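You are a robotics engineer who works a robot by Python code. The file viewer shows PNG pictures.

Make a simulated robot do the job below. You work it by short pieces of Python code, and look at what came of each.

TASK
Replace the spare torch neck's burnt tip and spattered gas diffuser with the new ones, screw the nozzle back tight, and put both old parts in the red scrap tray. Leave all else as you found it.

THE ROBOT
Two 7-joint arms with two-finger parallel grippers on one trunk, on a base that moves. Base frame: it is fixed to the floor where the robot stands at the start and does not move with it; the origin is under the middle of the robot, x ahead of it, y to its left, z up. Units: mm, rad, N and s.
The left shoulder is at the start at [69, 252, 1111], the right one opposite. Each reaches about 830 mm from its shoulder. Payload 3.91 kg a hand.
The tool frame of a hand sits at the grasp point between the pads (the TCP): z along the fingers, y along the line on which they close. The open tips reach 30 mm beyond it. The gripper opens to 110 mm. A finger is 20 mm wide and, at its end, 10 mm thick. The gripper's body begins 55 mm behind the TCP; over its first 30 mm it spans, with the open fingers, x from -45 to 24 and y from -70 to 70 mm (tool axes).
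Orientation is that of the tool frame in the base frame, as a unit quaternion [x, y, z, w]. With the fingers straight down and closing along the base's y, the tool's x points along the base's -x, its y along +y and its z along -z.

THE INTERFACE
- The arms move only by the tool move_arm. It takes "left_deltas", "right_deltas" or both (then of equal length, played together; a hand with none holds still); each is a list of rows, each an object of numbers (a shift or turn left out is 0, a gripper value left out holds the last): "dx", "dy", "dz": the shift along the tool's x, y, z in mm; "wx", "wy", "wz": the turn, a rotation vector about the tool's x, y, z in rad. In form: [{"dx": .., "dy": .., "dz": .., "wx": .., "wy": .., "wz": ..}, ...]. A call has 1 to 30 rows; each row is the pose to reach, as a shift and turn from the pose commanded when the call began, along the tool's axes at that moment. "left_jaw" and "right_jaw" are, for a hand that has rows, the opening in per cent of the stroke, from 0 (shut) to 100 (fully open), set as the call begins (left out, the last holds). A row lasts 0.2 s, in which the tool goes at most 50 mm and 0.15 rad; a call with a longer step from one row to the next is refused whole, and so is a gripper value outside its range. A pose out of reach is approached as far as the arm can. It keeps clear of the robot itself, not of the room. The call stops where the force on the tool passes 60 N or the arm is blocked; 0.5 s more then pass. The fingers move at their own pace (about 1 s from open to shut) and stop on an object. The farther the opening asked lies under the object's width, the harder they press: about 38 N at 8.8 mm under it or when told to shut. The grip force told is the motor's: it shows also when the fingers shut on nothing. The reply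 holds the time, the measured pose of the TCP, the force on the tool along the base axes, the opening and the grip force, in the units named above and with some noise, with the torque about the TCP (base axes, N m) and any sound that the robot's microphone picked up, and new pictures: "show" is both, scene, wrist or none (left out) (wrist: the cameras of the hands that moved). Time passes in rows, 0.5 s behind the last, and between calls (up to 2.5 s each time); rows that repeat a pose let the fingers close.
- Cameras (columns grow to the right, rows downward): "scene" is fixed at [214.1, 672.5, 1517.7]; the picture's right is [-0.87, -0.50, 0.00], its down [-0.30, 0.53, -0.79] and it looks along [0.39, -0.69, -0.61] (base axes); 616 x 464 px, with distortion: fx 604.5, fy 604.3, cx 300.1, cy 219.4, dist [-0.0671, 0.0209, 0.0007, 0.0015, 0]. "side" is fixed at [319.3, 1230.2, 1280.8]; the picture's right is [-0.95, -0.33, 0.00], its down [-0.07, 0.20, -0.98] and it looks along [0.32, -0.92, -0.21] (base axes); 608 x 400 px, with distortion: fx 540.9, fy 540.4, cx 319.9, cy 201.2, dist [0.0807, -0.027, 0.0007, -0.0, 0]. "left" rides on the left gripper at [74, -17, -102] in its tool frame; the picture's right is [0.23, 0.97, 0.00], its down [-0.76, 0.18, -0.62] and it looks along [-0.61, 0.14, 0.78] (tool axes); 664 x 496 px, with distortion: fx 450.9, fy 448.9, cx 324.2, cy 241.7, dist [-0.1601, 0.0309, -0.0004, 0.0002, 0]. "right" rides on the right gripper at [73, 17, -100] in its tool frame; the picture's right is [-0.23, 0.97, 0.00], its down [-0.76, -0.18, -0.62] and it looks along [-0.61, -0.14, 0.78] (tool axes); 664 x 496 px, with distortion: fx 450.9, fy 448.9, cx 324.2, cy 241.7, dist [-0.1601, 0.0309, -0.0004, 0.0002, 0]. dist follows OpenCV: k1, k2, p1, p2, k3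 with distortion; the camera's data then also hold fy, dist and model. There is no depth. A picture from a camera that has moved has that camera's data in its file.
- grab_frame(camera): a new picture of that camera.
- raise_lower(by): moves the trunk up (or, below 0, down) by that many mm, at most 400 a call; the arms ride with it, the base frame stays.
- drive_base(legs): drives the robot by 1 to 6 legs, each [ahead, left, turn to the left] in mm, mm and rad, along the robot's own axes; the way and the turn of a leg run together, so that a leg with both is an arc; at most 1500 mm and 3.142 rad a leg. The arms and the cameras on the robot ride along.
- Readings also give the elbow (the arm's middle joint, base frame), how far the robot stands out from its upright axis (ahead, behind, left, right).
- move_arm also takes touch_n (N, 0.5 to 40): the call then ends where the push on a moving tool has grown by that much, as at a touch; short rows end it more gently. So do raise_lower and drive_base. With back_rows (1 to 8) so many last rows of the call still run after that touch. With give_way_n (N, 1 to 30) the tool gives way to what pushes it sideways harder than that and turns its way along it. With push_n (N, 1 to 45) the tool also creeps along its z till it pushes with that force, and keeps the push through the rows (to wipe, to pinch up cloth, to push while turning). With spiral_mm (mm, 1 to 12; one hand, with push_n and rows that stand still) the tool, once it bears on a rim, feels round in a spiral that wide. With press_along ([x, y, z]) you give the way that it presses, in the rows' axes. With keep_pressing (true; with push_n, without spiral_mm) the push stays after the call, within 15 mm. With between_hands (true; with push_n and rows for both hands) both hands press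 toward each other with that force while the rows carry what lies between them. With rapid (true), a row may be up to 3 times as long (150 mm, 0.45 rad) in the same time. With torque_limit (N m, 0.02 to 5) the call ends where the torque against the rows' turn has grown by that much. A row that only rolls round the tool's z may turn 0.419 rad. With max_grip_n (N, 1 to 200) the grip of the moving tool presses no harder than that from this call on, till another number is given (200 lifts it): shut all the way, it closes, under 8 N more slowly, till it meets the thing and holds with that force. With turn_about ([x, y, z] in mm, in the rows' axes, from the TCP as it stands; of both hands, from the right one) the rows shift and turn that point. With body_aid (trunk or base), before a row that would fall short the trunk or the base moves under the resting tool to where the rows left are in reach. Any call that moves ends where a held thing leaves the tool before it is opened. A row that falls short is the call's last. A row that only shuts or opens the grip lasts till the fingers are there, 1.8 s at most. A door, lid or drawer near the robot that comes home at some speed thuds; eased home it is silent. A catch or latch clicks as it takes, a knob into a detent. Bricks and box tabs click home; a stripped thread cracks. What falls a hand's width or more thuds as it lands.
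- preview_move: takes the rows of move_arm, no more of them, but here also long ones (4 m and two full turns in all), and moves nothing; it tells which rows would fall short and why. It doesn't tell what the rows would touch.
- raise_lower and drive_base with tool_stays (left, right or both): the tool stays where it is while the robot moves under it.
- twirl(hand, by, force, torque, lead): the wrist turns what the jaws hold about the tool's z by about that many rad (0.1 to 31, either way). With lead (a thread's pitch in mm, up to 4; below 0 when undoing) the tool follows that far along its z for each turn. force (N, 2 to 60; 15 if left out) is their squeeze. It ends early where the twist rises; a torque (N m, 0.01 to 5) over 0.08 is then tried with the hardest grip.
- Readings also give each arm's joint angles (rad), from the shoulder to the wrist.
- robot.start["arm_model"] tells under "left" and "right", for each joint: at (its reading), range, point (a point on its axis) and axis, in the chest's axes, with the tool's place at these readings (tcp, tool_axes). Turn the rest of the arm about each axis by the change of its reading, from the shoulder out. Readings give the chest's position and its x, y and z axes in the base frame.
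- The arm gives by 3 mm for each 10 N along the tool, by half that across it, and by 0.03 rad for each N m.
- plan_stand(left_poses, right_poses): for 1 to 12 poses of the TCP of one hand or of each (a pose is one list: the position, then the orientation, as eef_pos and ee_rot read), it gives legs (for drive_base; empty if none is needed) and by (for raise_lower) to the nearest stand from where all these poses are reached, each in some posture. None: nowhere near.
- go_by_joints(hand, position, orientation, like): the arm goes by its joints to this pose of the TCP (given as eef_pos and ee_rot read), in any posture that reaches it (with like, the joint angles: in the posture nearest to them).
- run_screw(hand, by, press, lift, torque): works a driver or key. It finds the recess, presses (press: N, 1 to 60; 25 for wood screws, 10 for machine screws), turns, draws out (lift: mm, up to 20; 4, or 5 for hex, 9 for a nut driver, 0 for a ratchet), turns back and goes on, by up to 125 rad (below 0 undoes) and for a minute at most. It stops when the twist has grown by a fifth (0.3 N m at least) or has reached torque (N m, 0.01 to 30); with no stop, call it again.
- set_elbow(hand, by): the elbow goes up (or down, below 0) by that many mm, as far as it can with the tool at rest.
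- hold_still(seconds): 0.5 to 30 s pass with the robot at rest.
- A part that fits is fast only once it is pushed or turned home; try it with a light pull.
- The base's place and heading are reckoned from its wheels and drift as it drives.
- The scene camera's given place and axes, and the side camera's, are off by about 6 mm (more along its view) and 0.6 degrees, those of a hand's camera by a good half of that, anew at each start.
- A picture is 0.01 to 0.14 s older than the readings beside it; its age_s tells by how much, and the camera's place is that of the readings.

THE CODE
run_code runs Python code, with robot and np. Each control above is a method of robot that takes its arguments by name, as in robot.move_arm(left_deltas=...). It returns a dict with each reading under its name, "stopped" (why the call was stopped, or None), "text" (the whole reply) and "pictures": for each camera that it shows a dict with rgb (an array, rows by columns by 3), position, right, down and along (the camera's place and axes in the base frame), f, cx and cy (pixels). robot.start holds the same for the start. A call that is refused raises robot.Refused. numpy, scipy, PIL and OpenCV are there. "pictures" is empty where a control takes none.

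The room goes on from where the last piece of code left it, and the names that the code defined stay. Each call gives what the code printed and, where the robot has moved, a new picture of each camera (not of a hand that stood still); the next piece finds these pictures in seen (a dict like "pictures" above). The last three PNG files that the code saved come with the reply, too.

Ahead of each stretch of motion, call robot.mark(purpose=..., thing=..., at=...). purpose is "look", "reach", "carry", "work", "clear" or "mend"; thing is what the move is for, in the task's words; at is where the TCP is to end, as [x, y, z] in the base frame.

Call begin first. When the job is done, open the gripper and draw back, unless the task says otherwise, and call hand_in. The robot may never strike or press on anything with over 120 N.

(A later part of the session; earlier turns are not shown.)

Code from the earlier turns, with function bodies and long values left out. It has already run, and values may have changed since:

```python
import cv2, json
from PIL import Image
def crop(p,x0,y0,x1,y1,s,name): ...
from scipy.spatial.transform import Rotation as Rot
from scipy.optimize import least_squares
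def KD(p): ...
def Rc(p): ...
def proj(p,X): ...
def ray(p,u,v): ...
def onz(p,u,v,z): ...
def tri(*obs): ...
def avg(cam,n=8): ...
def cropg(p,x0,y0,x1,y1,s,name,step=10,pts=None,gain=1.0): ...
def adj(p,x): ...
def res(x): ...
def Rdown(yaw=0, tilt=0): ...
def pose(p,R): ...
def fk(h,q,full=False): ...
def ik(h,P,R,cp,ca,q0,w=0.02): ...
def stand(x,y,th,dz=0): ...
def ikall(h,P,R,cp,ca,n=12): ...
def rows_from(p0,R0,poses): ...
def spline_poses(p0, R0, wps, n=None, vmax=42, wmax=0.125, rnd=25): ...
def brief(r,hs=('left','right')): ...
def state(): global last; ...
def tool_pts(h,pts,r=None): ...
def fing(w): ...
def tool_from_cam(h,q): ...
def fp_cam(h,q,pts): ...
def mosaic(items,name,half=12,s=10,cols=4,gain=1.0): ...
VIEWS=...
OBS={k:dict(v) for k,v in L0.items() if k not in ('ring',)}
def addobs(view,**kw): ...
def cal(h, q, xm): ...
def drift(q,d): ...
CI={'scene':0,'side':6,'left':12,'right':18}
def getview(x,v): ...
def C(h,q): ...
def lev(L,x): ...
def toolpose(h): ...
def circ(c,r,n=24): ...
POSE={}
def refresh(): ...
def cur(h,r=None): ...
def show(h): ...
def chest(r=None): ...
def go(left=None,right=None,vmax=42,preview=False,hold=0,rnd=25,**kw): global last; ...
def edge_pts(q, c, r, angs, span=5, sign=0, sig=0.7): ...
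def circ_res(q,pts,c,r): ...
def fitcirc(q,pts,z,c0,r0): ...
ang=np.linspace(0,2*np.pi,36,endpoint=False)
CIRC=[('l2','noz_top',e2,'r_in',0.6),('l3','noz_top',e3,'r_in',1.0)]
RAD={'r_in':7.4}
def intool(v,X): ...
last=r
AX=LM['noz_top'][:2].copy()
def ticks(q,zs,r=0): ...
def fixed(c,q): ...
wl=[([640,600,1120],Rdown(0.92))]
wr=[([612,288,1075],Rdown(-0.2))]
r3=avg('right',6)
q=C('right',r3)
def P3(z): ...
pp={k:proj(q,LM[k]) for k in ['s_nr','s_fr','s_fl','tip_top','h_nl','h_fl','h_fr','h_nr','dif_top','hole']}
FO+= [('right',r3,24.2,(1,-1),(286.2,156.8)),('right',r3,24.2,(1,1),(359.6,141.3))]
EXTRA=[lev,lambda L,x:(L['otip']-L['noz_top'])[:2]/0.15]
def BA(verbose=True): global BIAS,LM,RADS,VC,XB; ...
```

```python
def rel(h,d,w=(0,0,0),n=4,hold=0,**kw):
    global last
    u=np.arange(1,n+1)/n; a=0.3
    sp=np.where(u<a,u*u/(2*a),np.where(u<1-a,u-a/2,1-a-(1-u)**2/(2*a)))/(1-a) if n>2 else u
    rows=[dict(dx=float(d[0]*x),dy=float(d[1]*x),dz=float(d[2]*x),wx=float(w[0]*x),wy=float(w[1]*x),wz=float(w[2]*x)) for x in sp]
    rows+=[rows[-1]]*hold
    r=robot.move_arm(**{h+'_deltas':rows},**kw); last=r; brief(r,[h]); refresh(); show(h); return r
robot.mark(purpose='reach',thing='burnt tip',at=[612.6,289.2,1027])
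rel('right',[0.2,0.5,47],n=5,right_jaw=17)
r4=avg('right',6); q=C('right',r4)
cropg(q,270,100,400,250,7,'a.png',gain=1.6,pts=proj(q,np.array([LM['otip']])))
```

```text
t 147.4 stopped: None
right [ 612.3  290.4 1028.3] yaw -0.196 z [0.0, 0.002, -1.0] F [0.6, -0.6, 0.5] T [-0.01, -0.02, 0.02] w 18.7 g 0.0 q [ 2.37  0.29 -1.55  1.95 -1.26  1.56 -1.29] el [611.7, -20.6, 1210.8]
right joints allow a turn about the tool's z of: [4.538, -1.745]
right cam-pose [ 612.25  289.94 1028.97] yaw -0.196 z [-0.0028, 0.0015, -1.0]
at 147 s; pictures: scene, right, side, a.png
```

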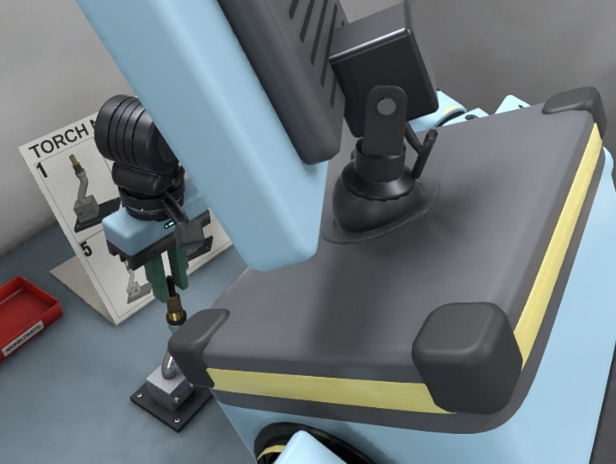

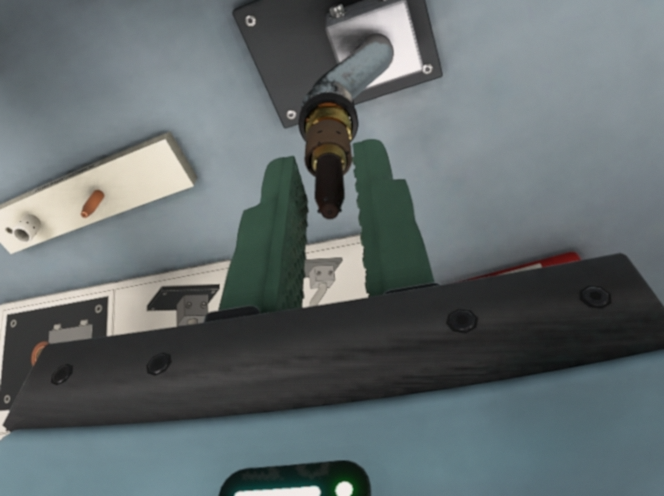

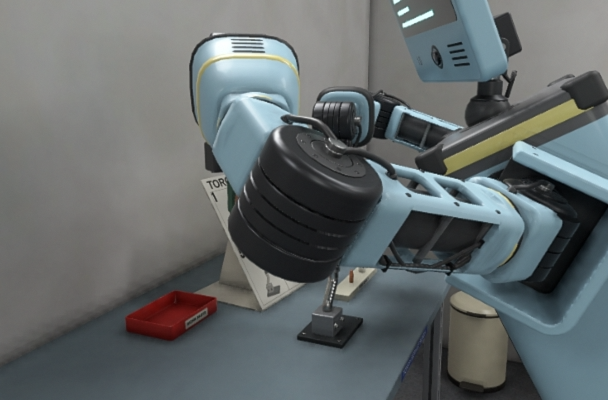

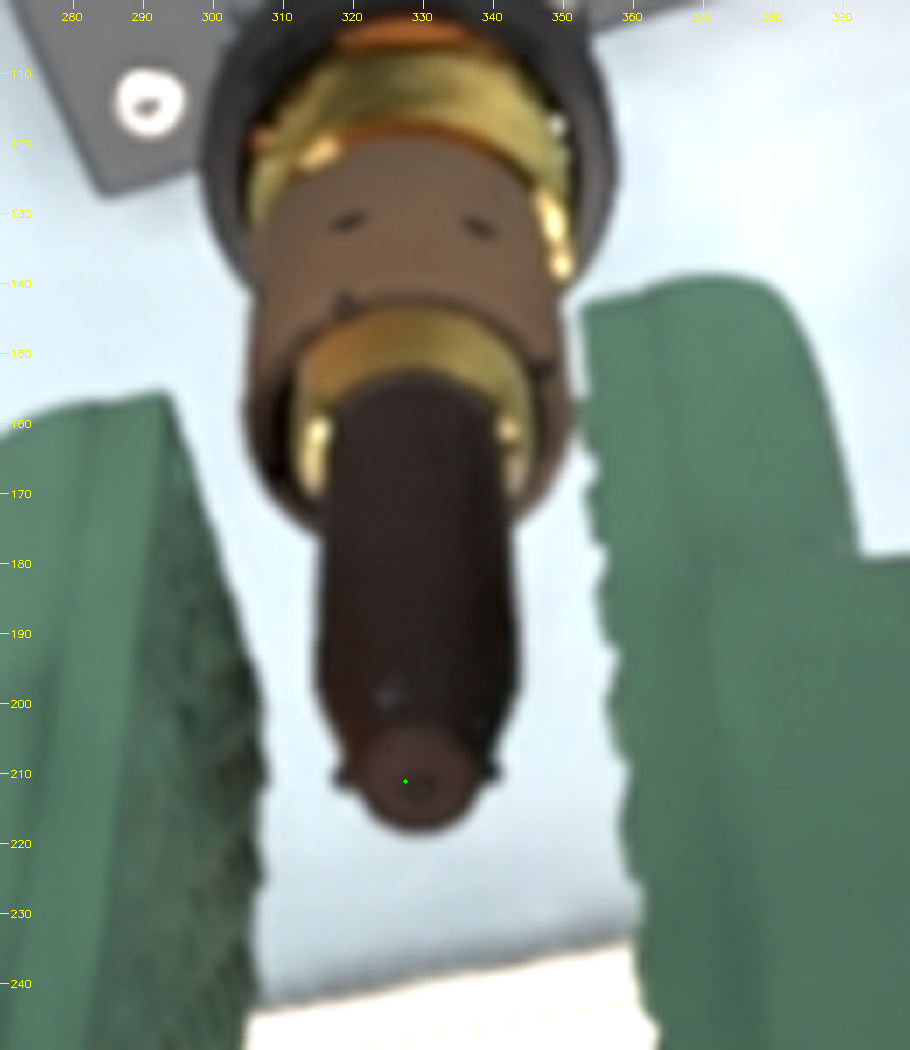

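```python
def blob(q,u,v,rad=4,dark=True):
    g=q['rgb'].astype(float).mean(2)
    for it in range(4):
        y,x=np.mgrid[int(v)-8:int(v)+9,int(u)-8:int(u)+9]; m=np.hypot(x-u,y-v)<rad
        w=g[y.clip(0,495),x.clip(0,663)]; w=(w[m].max()-w if dark else w-w[m].min())*m; w=w**2
        u,v=(w*x).sum()/w.sum(),(w*y).sum()/w.sum()
    return round(u,1),round(v,1)
pp={k:proj(q,LM[k]) for k in ['s_nr','s_fr','s_fl','tip_top','h_nl','h_fl','h_fr','dif_top','hole','otip']}
mosaic([(r4,*uv) for uv in pp.values()],'b.png'); print(pp)
def ray_tool(h,q,u,v):
    o,d=ray(C(h,q),u,v); p,R=tool_from_cam(h,q); return R.inv().apply(o-p),R.inv().apply(d)
def at_tool_z(h,q,u,v,z):
    o,d=ray_tool(h,q,u,v); return o+d*(z-o[2])/d[2]
def ptool(h,q,X):
    p,R=tool_from_cam(h,q); return proj(C(h,q),p+R.apply(np.array(X,float)))
for z in [5,6,7]: print(at_tool_z('right',r4,329.5,211.7,z))
```

```text
{'s_nr': array([249.84,  21.05]), 's_fr': array([290.29, 114.64]), 's_fl': array([425.83,  69.34]), 'tip_top': array([ 84.13, 214.59]), 'h_nl': array([164.69, 138.73]), 'h_fl': array([193.36, 186.03]), 'h_fr': array([ 10.65, 253.91]), 'dif_top': array([ 21.59, 234.86]), 'hole': array([  9.01, 230.42]), 'otip': array([327.39, 211.13])}
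[0.38 0.2  5.  ]
[-0.29  0.06  6.  ]
[-0.97 -0.09  7.  ]
at 147 s; pictures: b.png
```

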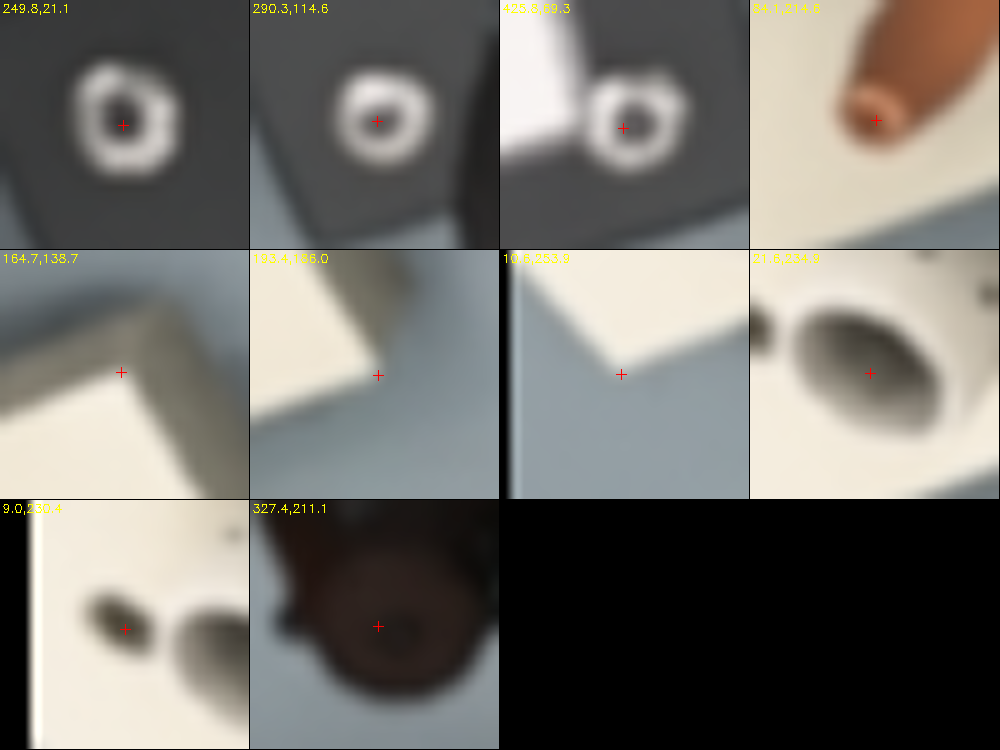

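```python
VIEWS['r4']=('right',r4,1)
addobs('r4',s_nr=(249.9,20.6),s_fr=(290.7,114.4),s_fl=(426.7,68.8),tip_top=(83.8,214.7),h_nl=(165,138.2),h_fl=(193.6,185.8),h_fr=(10.3,254.2),dif_top=(21.3,234.8),hole=(8.7,230.5),otip=(329.5,211.7))
BA(['noz_top','otip','tip_top','dif_top','hole','s_fr'])
print(intool('r4',LM['otip']),intool('r4',LM['otip']-[0,0,20]))
```

```text
fing right 33 -1 -1 [-0.18  2.27]
fing left 39.6 1 -1 [1.24 0.64]
cost 45.46717843824472
[[-2.72 -0.86 -0.06 -0.09  0.22  0.01]
 [-1.76  2.25 -9.45  0.13 -0.04 -0.13]]
finger [-0.55  1.62  0.1 ] {'r_in': np.float64(7.384266718840027)} left bias [-0.29 -1.05  0.17]
s_fr [644.23 246.94 831.22] +- [0.73 0.5  1.33]
noz_top [ 612.65  289.47 1023.85] +- [0.59 0.41 1.07]
tip_top [636.41  72.16 863.28] +- [0.73 0.61 1.2 ]
dif_top [630.82  -5.99 853.83] +- [0.8  0.75 1.27]
hole [627.86 -37.13 833.9 ] +- [0.84 0.84 1.28]
otip [ 612.59  289.44 1022.38] +- [0.59 0.41 1.08]
left [-0.19 -0.04 -0.03  0.45  0.56  0.15]
right [ 0.21  0.12 -0.15  0.85  0.36 -1.3 ]
r1 [-0.09  0.54 -0.21  1.18 -0.38  0.28]
r2 [-0.39 -0.32  0.09 -1.72  1.05 -0.5 ]
l2 [ 0.57 -0.12  0.49 -0.09 -0.63  0.33]
l3 [-0.46 -0.17 -0.38  0.14 -0.39  0.01]
r3 [ 0.42  0.58  0.56 -0.56  0.52  1.15]
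r4 [-0.03 -0.43 -0.35  0.44 -1.07  0.08]
[-0.39 -0.01  6.23] [-0.43 -0.04 26.23]
at 147 s; pictures: none, as the robot has not moved
```

```python
robot.mark(purpose='work',thing='burnt tip',at=[612.6,289.4,1029])
r=robot.twirl(hand='right',by=-3.8,force=30,torque=1.0,lead=-1.0); last=r; brief(r,['right']); refresh(); show('right')
r5=avg('right',6)
a=np.hstack([r4['rgb'][95:235,280:380],r5['rgb'][95:235,280:380]])
Image.fromarray(cv2.resize((a*1.8).clip(0,255).astype(np.uint8),None,fx=7,fy=7,interpolation=cv2.INTER_CUBIC)).save('a.png')
```

```text
t 165.7 stopped: None
right [ 613.1  289.9 1029.8] yaw 0.464 z [-0.005, 0.003, -1.0] F [-0.2, 0.5, 0.4] T [0.04, -0.02, 0.01] w 15.6 g 0.0 q [ 2.19  0.27 -1.36  1.95 -1.37  1.74 -1.91] el [622.5, -12.8, 1161.0]
fingers rolled: -3.805
strokes: 2
right cam-pose [ 612.    288.69 1029.22] yaw 0.466 z [-0.0069, 0.0015, -1.0]
at 166 s; pictures: scene, right, side, a.png
```

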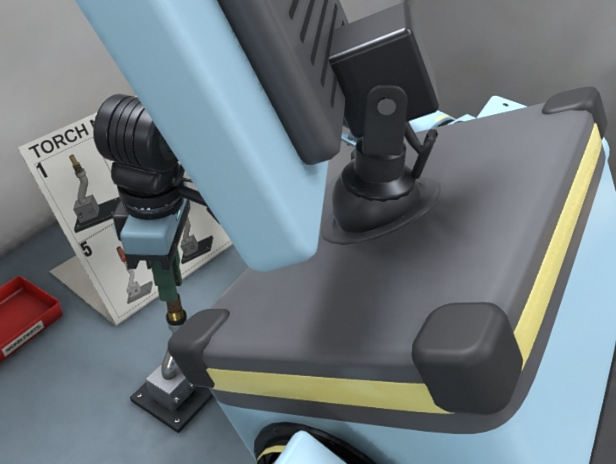

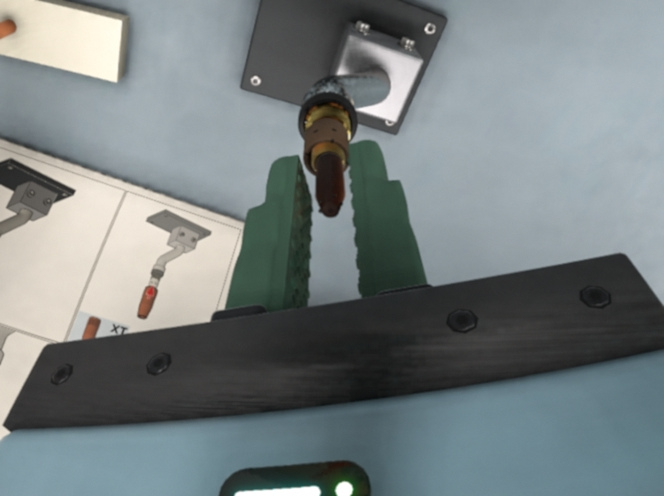

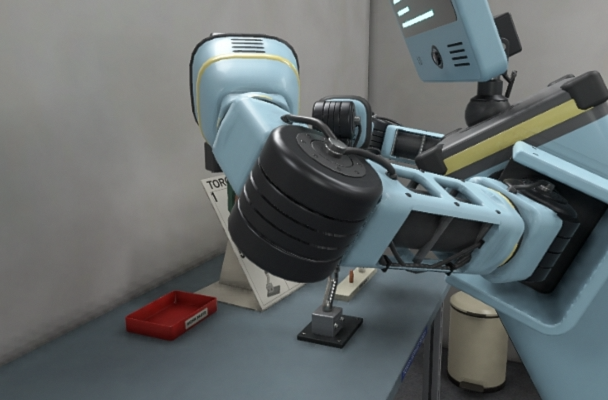

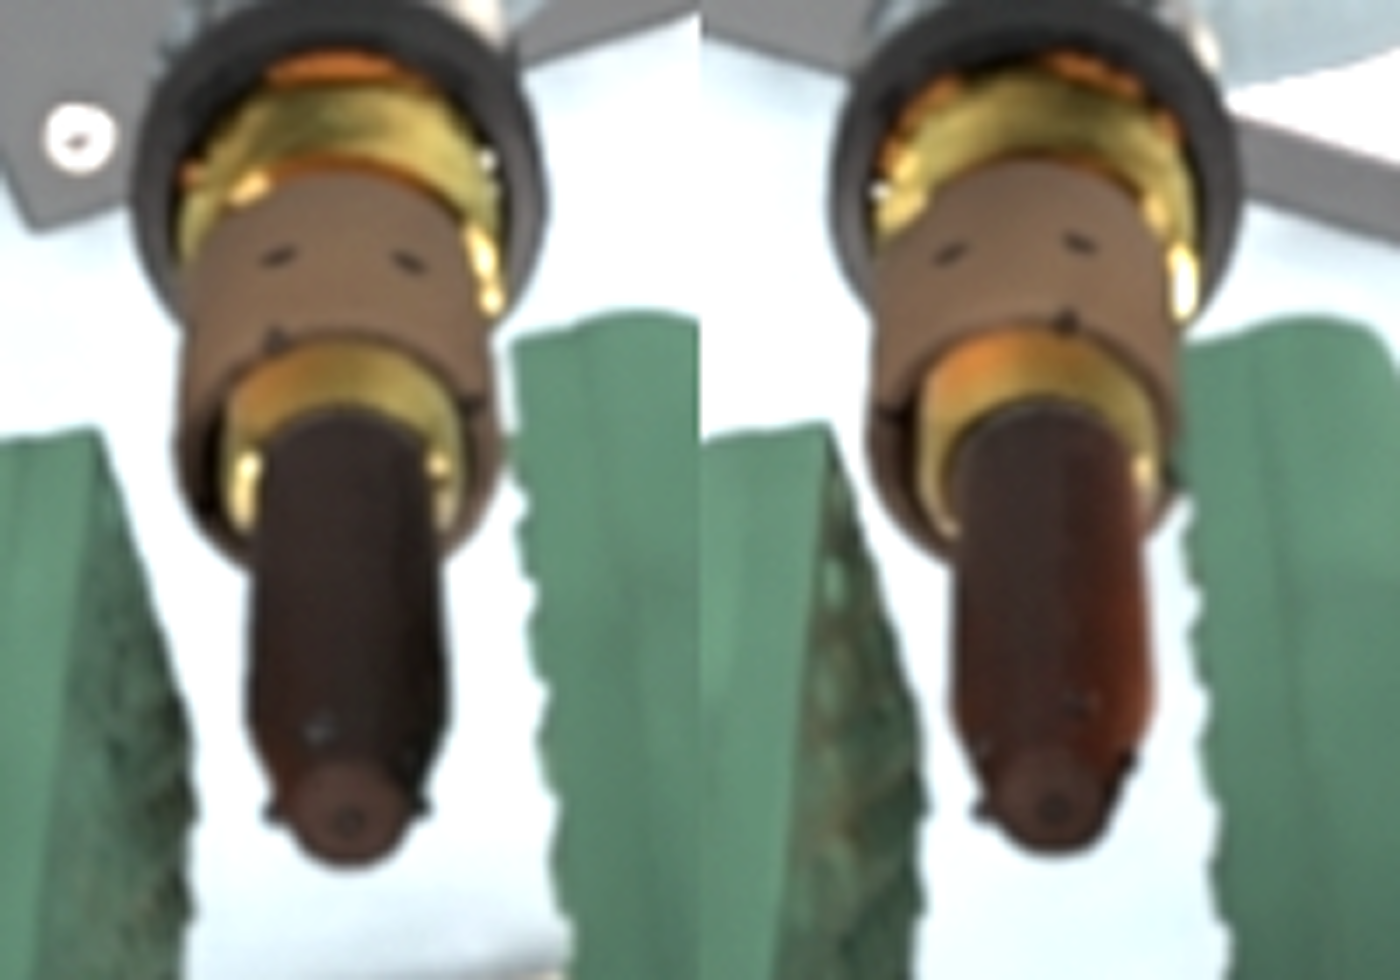

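```python
robot.mark(purpose='work',thing='burnt tip',at=[612.6,289.4,1034])
r=robot.twirl(hand='right',by=-31,force=25,torque=1.0,lead=-1.0); last=r; brief(r,['right']); refresh(); show('right')
r6=avg('right',6)
a=np.hstack([r4['rgb'][85:235,280:380],r6['rgb'][85:235,280:380]])
Image.fromarray(cv2.resize((a*1.8).clip(0,255).astype(np.uint8),None,fx=6,fy=6,interpolation=cv2.INTER_CUBIC)).save('a.png')
```

```text
t 181.3 stopped: it has come off its thread and is still held
right [ 612.9  290.  1037. ] yaw 1.169 z [-0.006, -0.002, -1.0] F [0.1, -0.2, -0.2] T [0.01, 0.0, -0.01] w 8.6 g 23.5 q [ 2.18  0.26 -1.34  1.94 -1.37  1.77 -2.61] el [624.5, -11.2, 1157.9]
fingers rolled: -3.84
strokes: 2
stopped: it has come off its thread and is still held
right cam-pose [ 611.4   288.91 1034.54] yaw 1.168 z [-0.0065, -0.0045, -1.0]
at 181 s; pictures: scene, right, side, a.png
```

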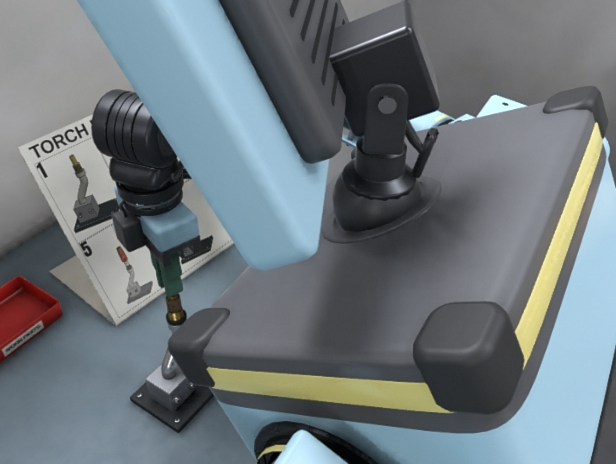

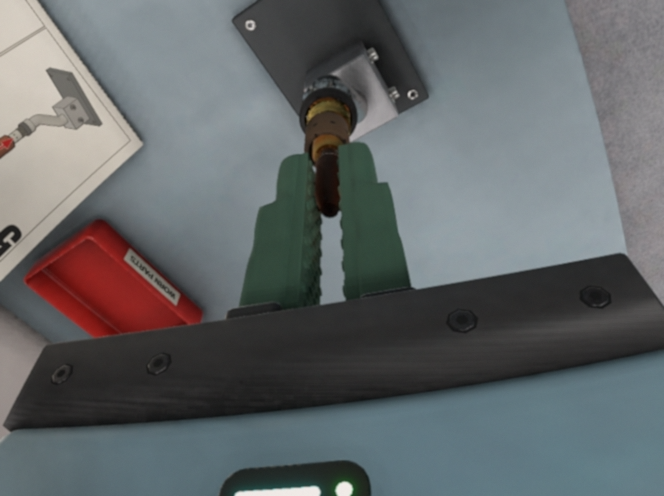

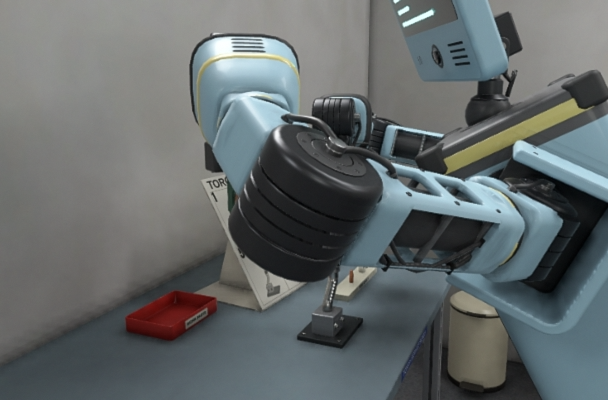

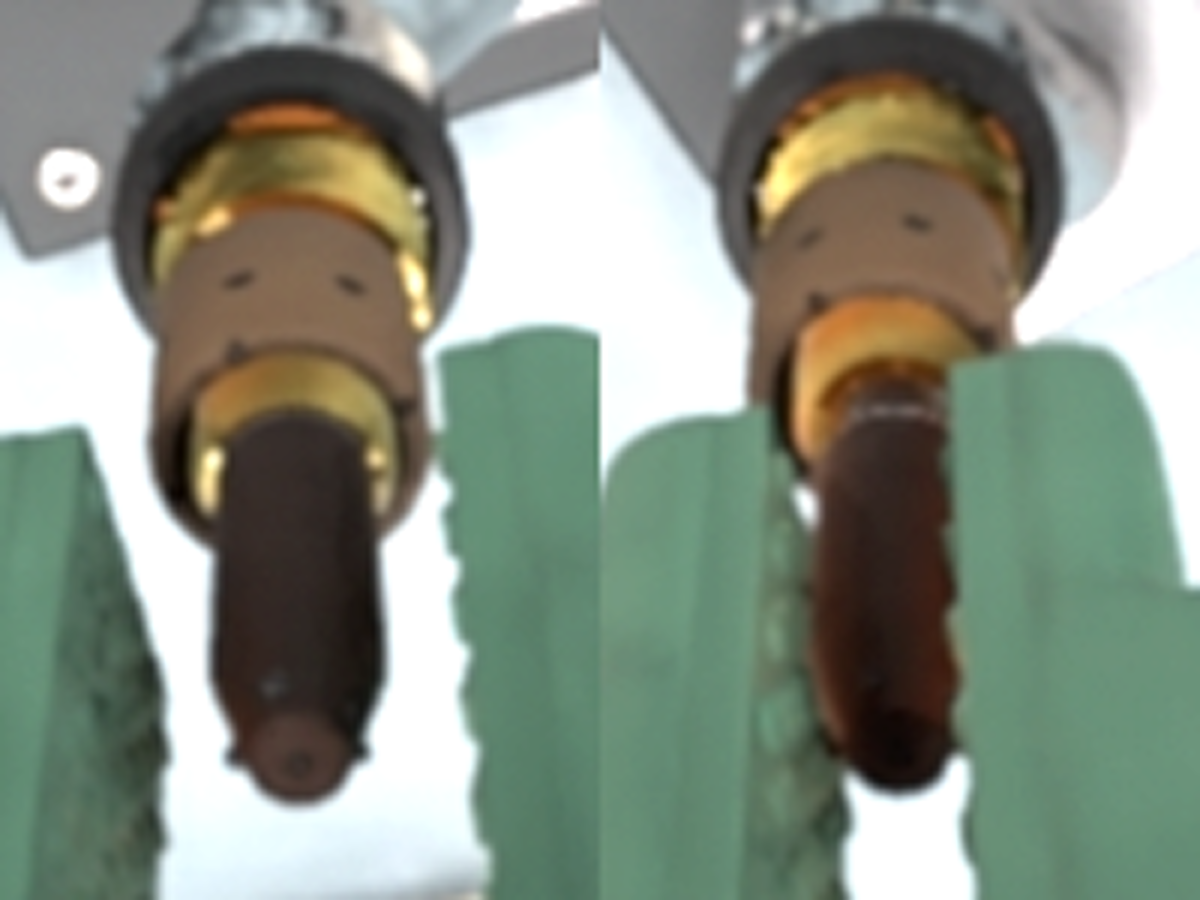

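```python
sd=VC['side']; sc=VC['scene']; q1=VC['r1']
TR={'nr':tri((q1,375,217),(sd,216.5,297.5),(sc,59,300.5)),'nl':tri((q1,487.5,203.5),(sd,171,326)),'fl':tri((q1,483,264),(sd,125,317)),'fr':tri((q1,381.5,276.5),(sd,175,290),(sc,18.5,274.8))}
for k,v in TR.items(): print(k,v)
print('floor',tri((q1,383,263),(sd,174.7,302.3),(sc,22,287.5)))
print('card',tri((sc,117,325),(sd,262,311)),tri((sc,18.5,147),(sd,201,180)))
p0,R0=POSE['right']
Rtray=Rdown(0.35,0.4)
wps=[([612.4,289.4,1075],R0),([780,360,1020],Rdown(0.6,0.25)),([888,380,915],Rtray),([902,385,872],Rtray)]
go(right=wps,preview=True,vmax=36)
cp,ca=chest(); q_=np.array(last['right_joint angles'])
for p_,R_ in spline_poses(p0,R0,wps,vmax=36):
    q_,e,m,el=ik('right',p_,R_,cp,ca,q_); print(p_.round(),q_,round(e,1),m.min().round(2),el.round(),(p_-190*R_.as_matrix()[:,2]).round())
```

```text
nr (array([863.94, 285.86, 849.74]), [0.5, 0.7, 1.1])
nl (array([873.81, 432.57, 851.16]), [0.4, 0.4])
fl (array([977.96, 424.72, 851.51]), [1.2, 1.2])
fr (array([967.59, 277.88, 850.73]), [1.5, 1.3, 0.4])
floor (array([965.98, 282.3 , 825.12]), [1.4, 1.1, 1.6])
card (array([773.96, 260.49, 821.16]), [0.0, 0.0]) (array([ 919.39,  234.5 , 1082.89]), [0.6, 0.6])
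16 every row is in reach
[ 612.  289. 1039.] [ 2.35  0.29 -1.5   1.94 -1.26  1.62 -2.65] 0.0 0.35 [ 611.  -18. 1208.] [ 613.  290. 1229.]
[ 612.  289. 1052.] [ 2.37  0.28 -1.49  1.92 -1.23  1.63 -2.66] 0.0 0.34 [ 609.  -17. 1215.] [ 613.  290. 1242.]
[ 615.  291. 1070.] [ 2.4   0.28 -1.47  1.88 -1.2   1.65 -2.67] 0.0 0.33 [ 606.  -16. 1225.] [ 616.  291. 1260.]
[ 640.  301. 1066.] [ 2.39  0.26 -1.49  1.82 -1.25  1.62 -2.64] 0.0 0.36 [ 608.  -10. 1222.] [ 635.  296. 1256.]
[ 671.  314. 1056.] [ 2.37  0.23 -1.52  1.73 -1.31  1.58 -2.6 ] 0.0 0.4 [ 612.   -1. 1214.] [ 660.  303. 1245.]
[ 703.  327. 1045.] [ 2.35  0.2  -1.55  1.64 -1.38  1.53 -2.56] 0.0 0.44 [ 616.   11. 1207.] [ 684.  310. 1234.]
[ 734.  341. 1035.] [ 2.33  0.16 -1.57  1.53 -1.43  1.48 -2.52] 0.0 0.48 [ 620.   24. 1199.] [ 708.  319. 1222.]
[ 765.  354. 1025.] [ 2.3   0.11 -1.59  1.42 -1.49  1.43 -2.48] 0.0 0.51 [ 623.   40. 1191.] [ 731.  329. 1210.]
[ 794.  363. 1007.] [ 2.27  0.07 -1.62  1.33 -1.55  1.38 -2.45] 0.0 0.47 [ 625.   54. 1178.] [ 751.  336. 1190.]
[819. 367. 982.] [ 2.22  0.03 -1.65  1.24 -1.6   1.32 -2.43] 0.0 0.43 [ 628.   66. 1163.] [ 769.  340. 1163.]
[844. 372. 957.] [ 2.18 -0.01 -1.67  1.13 -1.66  1.27 -2.43] 0.0 0.39 [ 629.   80. 1146.] [ 787.  345. 1137.]
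[870. 377. 933.] [ 2.12 -0.07 -1.68  1.   -1.72  1.22 -2.43] 0.0 0.34 [ 628.   98. 1127.] [ 805.  350. 1110.]
[889. 381. 910.] [ 2.06 -0.12 -1.67  0.87 -1.77  1.17 -2.45] 0.0 0.28 [ 625.  117. 1108.] [ 820.  355. 1085.]
[897. 383. 889.] [ 2.02 -0.16 -1.67  0.78 -1.78  1.14 -2.49] 0.0 0.24 [ 621.  130. 1094.] [ 827.  358. 1064.]
[901. 385. 876.] [ 1.99 -0.19 -1.66  0.72 -1.79  1.12 -2.53] 0.1 0.21 [ 618.  138. 1085.] [ 831.  359. 1051.]
[902. 385. 872.] [ 1.98 -0.2  -1.66  0.7  -1.8   1.12 -2.54] 0.1 0.2 [ 617.  141. 1082.] [ 832.  360. 1047.]
at 181 s; pictures: scene, side
```

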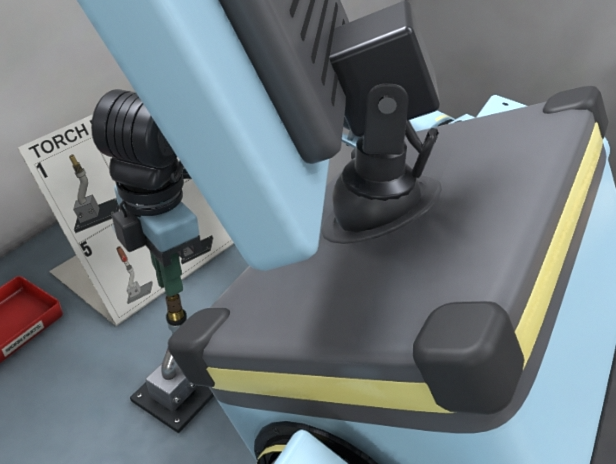

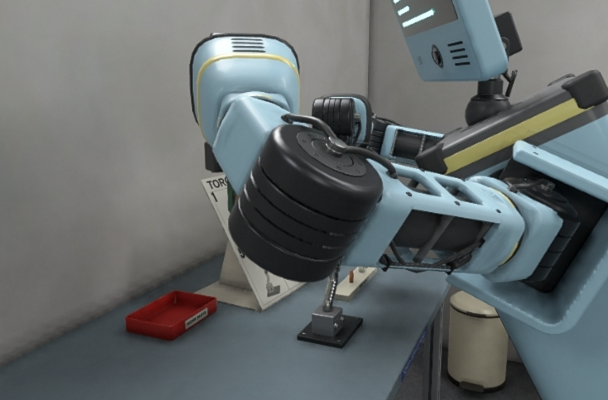

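```python
robot.mark(purpose='carry',thing='burnt tip',at=[902,385,872])
wps=[([612.4,289.4,1075],R0),([780,360,1020],Rdown(0.6,0.25)),([893,382,905],Rtray)]
go(right=wps,vmax=36,rnd=20)
```

```text
t 184.6 stopped: None
right [895.1 382.4 905.8] yaw 0.353 z [0.366, 0.135, -0.921] F [0.5, -0.5, -0.5] T [-0.01, 0.0, -0.02] w 8.7 g 38.1 q [ 1.99 -0.15 -1.58  0.8  -1.86  1.19 -2.5 ] el [621.6, 129.7, 1097.6]
right joints allow a turn about the tool's z of: [5.585, -0.524]
right cam-pose [893.55 381.89 905.24] yaw 0.351 z [0.3646, 0.135, -0.9213]
at 185 s; pictures: scene, right, side
```

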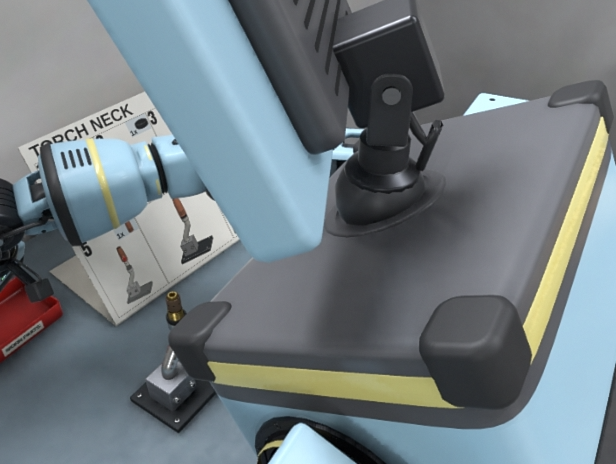

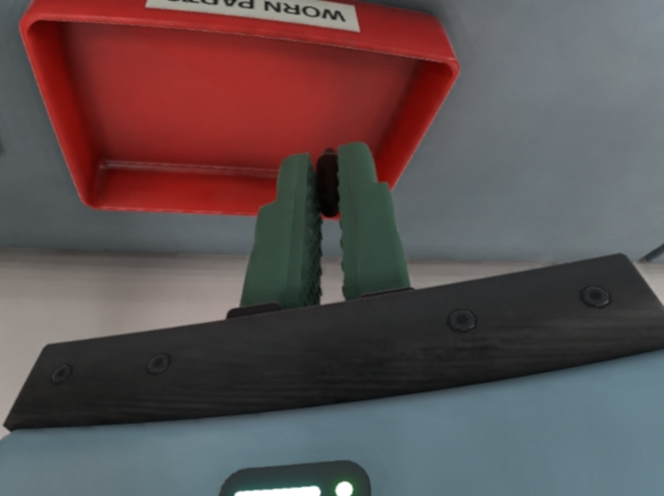

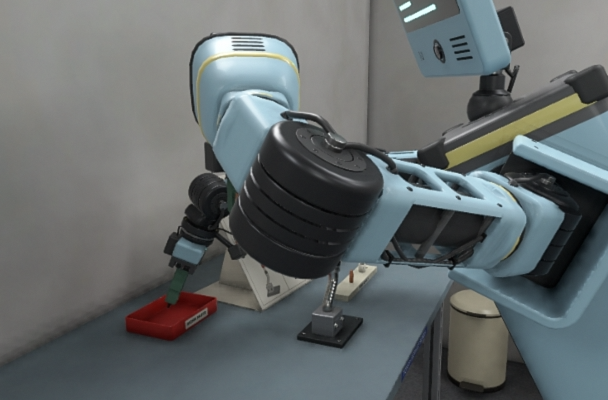

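```python
r7=avg('right',6)
cropg(r7,295,130,365,225,10,'a.png',gain=2.0,pts=ptool('right',r7,[[0,0,z] for z in (6,35,40,45)]+[[3,0,z] for z in (40,45)]))
print(last['chest position'])
```

```text
[280.1, 301.2, 1131.4]
at 185 s; pictures: a.png
```

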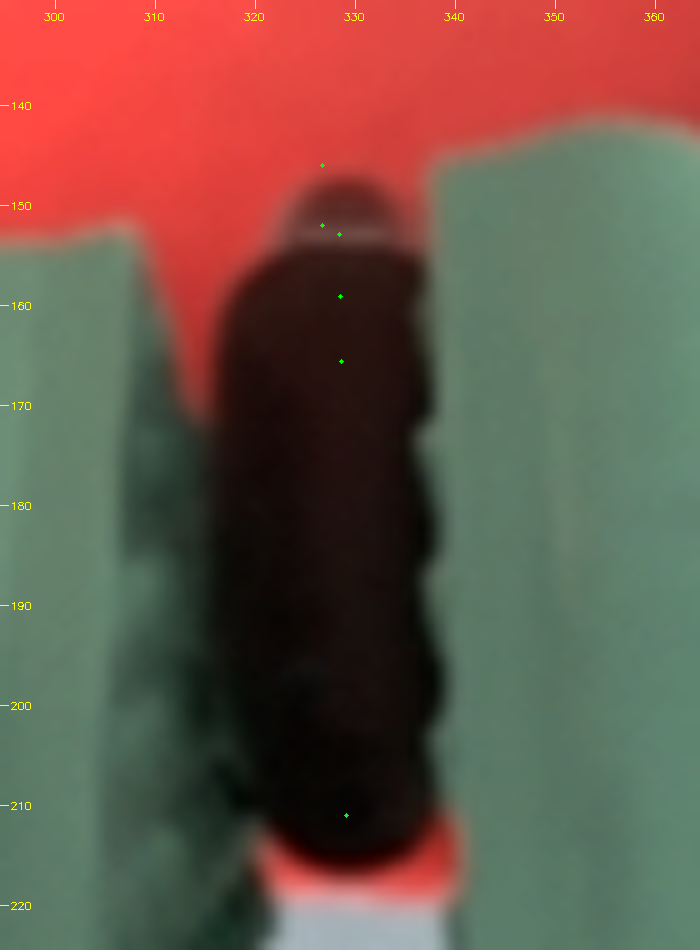

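```python
robot.mark(purpose='carry',thing='burnt tip',at=[902,385,870])
go(right=[([902,385,870],Rtray)],vmax=15)
robot.mark(purpose='clear',thing='burnt tip',at=[902,385,870])
r=robot.move_arm(right_deltas=[{}],right_jaw=26,show='wrist'); last=r; brief(r,['right'])
Image.fromarray(r['pictures']['right']['rgb']).save('a.png')
robot.mark(purpose='reach',thing='spattered gas diffuser',at=[612.6,289.4,1003])
Rn=Rdown(0.35)
go(right=[([888,380,920],Rtray),([760,350,1035],Rdown(0.35,0.2)),([640,297,1062],Rn),([612.6,289.4,1050],Rn)],vmax=38,rnd=30)
```

```text
t 185.9 stopped: None
right [900.4 386.7 869.3] yaw 0.353 z [0.366, 0.135, -0.921] F [-0.4, 0.4, 0.0] T [-0.05, -0.01, 0.04] w 8.7 g 38.1 q [ 1.93 -0.21 -1.6   0.66 -1.87  1.13 -2.56] el [613.4, 144.2, 1081.6]
right joints allow a turn about the tool's z of: [5.76, -0.349]
right cam-pose [901.34 387.02 870.04] yaw 0.355 z [0.3651, 0.1355, -0.9211]
t 186.4 stopped: None
right [900.7 386.3 869.2] yaw 0.353 z [0.366, 0.135, -0.921] F [0.0, 0.3, 0.6] T [0.01, 0.01, -0.03] w 28.9 g 0.0 q [ 1.93 -0.21 -1.6   0.66 -1.87  1.13 -2.56] el [613.4, 144.2, 1081.6]
right joints allow a turn about the tool's z of: [5.76, -0.349]
t 189.7 stopped: None
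right [ 611.6  289.3 1049.8] yaw 0.348 z [0.007, -0.003, -1.0] F [-0.7, 0.4, 0.1] T [0.0, 0.02, 0.04] w 28.9 g 0.1 q [ 2.24  0.28 -1.41  1.94 -1.33  1.7  -1.8 ] el [614.9, -18.2, 1191.3]
right joints allow a turn about the tool's z of: [5.061, -1.222]
right cam-pose [ 611.28  287.44 1050.27] yaw 0.348 z [0.0065, -0.0016, -1.0]
at 190 s; pictures: scene, right, side, a.png
```

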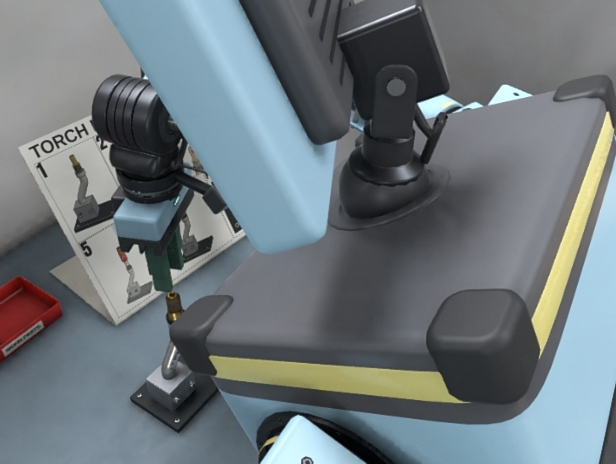

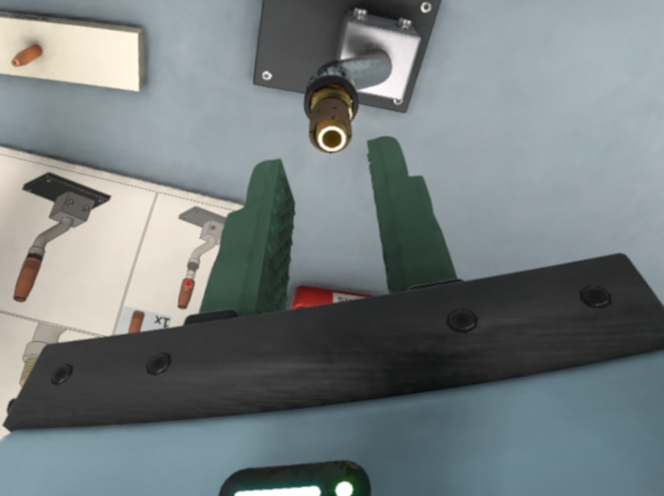

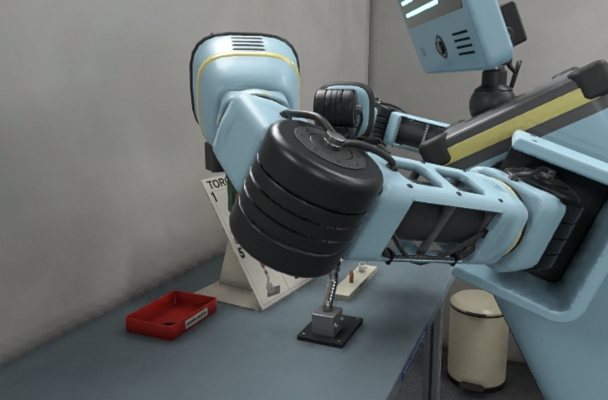

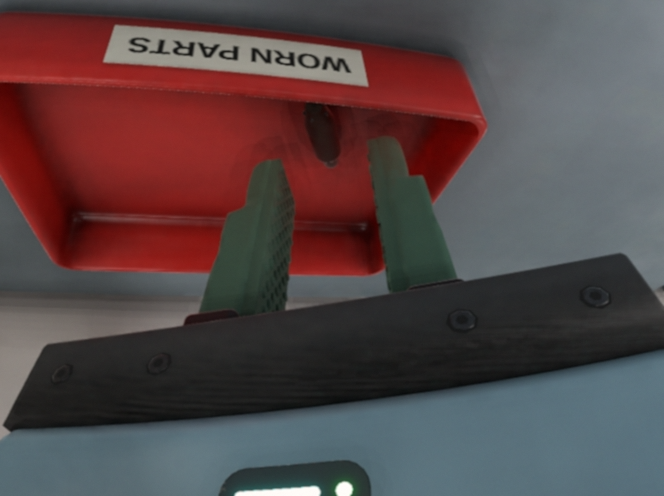

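```python
r8=avg('right',6); q=C('right',r8)
AX=LM['otip'][:2].copy()
cropg(q,295,70,370,165,10,'a.png',gain=1.3,pts=proj(q,np.r_[circ(P3(993),6,12)]))
pp={k:proj(q,LM[k]) for k in ['s_nl','s_fr','s_fl','tip_top','h_nl','h_fl']}
mosaic([(r8,*uv) for uv in pp.values()],'b.png'); print(pp)
c_=onz(q,331.5,137.5,993)
for r0,sg in [(3.6,1),(5.6,-1)]:
    e=edge_pts(q,c_,r0,ang,2.5,sg); c,rr,sd=fitcirc(q,e,993,c_,r0); print(c,rr,sd,proj(q,c))
```

```text
{'s_nl': array([426.81,   9.62]), 's_fr': array([267.39,  76.82]), 's_fl': array([398.31, 102.1 ]), 'tip_top': array([16.1 , 63.65]), 'h_nl': array([138.92,  34.22]), 'h_fl': array([139.73,  92.47])}
[611.3 288.6 993. ] 3.8435603383844823 0.07295047826264563 [331.5  138.51]
[611.28 288.57 993.  ] 5.57128689853238 0.13603224710465553 [331.43 138.47]
at 190 s; pictures: a.png, b.png
```

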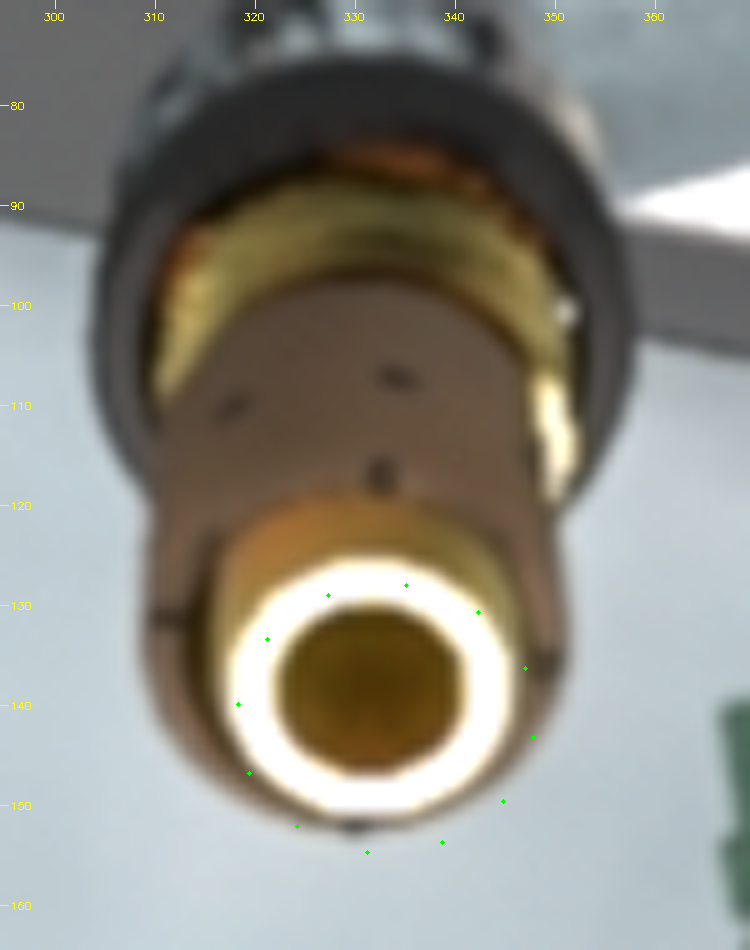

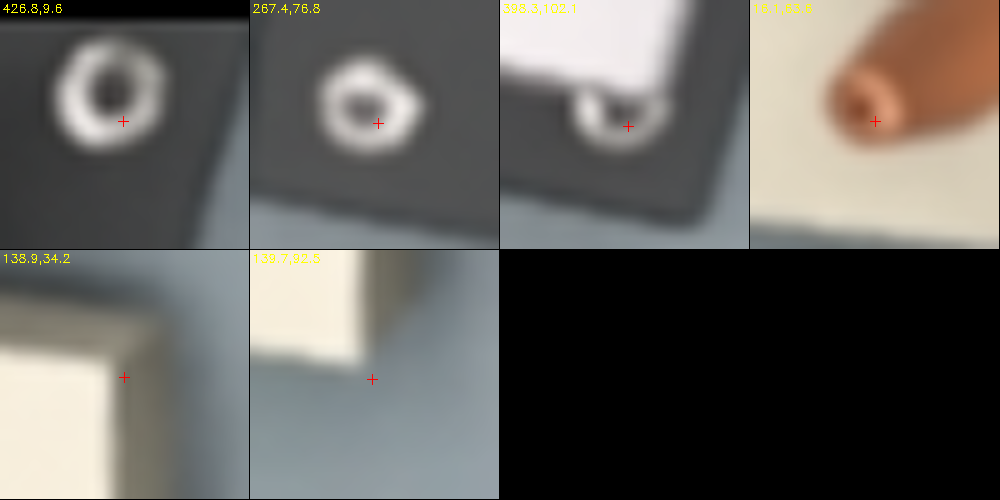

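```python
VIEWS['r8']=('right',r8,1)
addobs('r8',s_nl=(425.6,6.6),s_fr=(266.1,75.3),s_fl=(397.4,100.3,0.7),tip_top=(14.7,62.4),h_nl=(137.7,32.3),h_fl=(138.6,91.3),post=(331.5,138.5))
LM['post']=P3(993)
EXTRA=[lev,lambda L,x:(L['otip']-L['noz_top'])[:2]/0.15,lambda L,x:np.r_[(L['post']-L['otip'])[:2]/0.15,((L['otip']-L['post'])[2]-(L['tip_top']-L['tip_base'])[2])/0.7]]
BA(['noz_top','otip','post','tip_top','tip_base','dif_top','hole','s_fr'])
print(intool('r8',LM['post']),intool('r8',LM['post']-[0,0,15]))
```

```text
fing right 33 -1 -1 [-0.15  2.21]
fing left 39.6 1 -1 [1.32 0.65]
cost 48.82849411753476
[[-2.73 -0.89  0.05 -0.09  0.23 -0.01]
 [-1.75  2.2  -9.27  0.12 -0.04 -0.13]]
finger [-0.57  1.56  0.1 ] {'r_in': np.float64(7.383778959938097)} left bias [-0.43 -1.22  0.09]
s_fr [644.18 246.67 830.96] +- [0.71 0.46 1.3 ]
noz_top [ 612.53  289.27 1023.66] +- [0.56 0.36 1.02]
tip_top [636.36  71.94 863.16] +- [0.71 0.59 1.17]
tip_base [636.34  71.9  833.75] +- [0.78 0.65 1.24]
dif_top [630.81  -6.22 853.69] +- [0.79 0.74 1.24]
hole [627.87 -37.38 833.72] +- [0.84 0.82 1.24]
otip [ 612.47  289.23 1022.19] +- [0.56 0.36 1.03]
post [612.46 289.22 992.57] +- [0.58 0.37 1.21]
left [-0.19 -0.04 -0.03  0.37  0.46  0.26]
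right [ 0.2   0.12 -0.18  0.73  0.49 -1.31]
r1 [-0.24  0.43 -0.28  1.02 -0.08  0.54]
r2 [-0.5  -0.41  0.1  -2.2   1.28 -0.33]
l2 [ 0.54 -0.13  0.47 -0.09 -0.57  0.38]
l3 [-0.5  -0.2  -0.4   0.13 -0.35  0.06]
r3 [ 0.24  0.42  0.49 -0.62  0.69  1.41]
r4 [-0.21 -0.6  -0.41  0.4  -0.9   0.35]
r8 [ 0.74  0.51  0.21  0.95 -0.85 -0.87]
[-0.45  1.23 57.92] [-0.35  1.28 72.92]
at 190 s; pictures: none, as the robot has not moved
```

```python
p0,R0=POSE['right']; tgt=p0+R0.apply([-0.3,1.1,48])
robot.mark(purpose='reach',thing='spattered gas diffuser',at=[float(x) for x in tgt])
go(right=[(tgt,Rn)],vmax=15)
r9=avg('right',6)
r=robot.move_arm(right_deltas=[{}],right_jaw=0,max_grip_n=10); last=r; brief(r,['right']); refresh()
r10=avg('right',6)
a=np.hstack([r9['rgb'][110:250,270:390],r10['rgb'][110:250,270:390]])
Image.fromarray(cv2.resize((a*1.5).clip(0,255).astype(np.uint8),None,fx=6,fy=6,interpolation=cv2.INTER_CUBIC)).save('a.png')
```

```text
t 191.1 stopped: None
right [ 610.7  290.7 1001.2] yaw 0.346 z [-0.006, 0.001, -1.0] F [-1.0, -0.2, -0.7] T [0.0, -0.01, -0.02] w 28.9 g 0.1 q [ 2.15  0.28 -1.47  1.97 -1.43  1.65 -1.79] el [622.5, -13.7, 1164.0]
right joints allow a turn about the tool's z of: [5.236, -1.222]
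right cam-pose [ 610.99  290.87 1002.15] yaw 0.347 z [-0.0075, 0.0005, -1.0]
t 192.2 stopped: None
right [ 610.7  292.4 1001.4] yaw 0.348 z [-0.006, -0.001, -1.0] F [1.2, -1.7, 0.5] T [-0.03, -0.03, 0.02] w 17.2 g 10.0 q [ 2.15  0.28 -1.48  1.97 -1.43  1.65 -1.79] el [619.2, -16.6, 1162.7]
right joints allow a turn about the tool's z of: [5.236, -1.222]
at 192 s; pictures: scene, right, side, a.png
```

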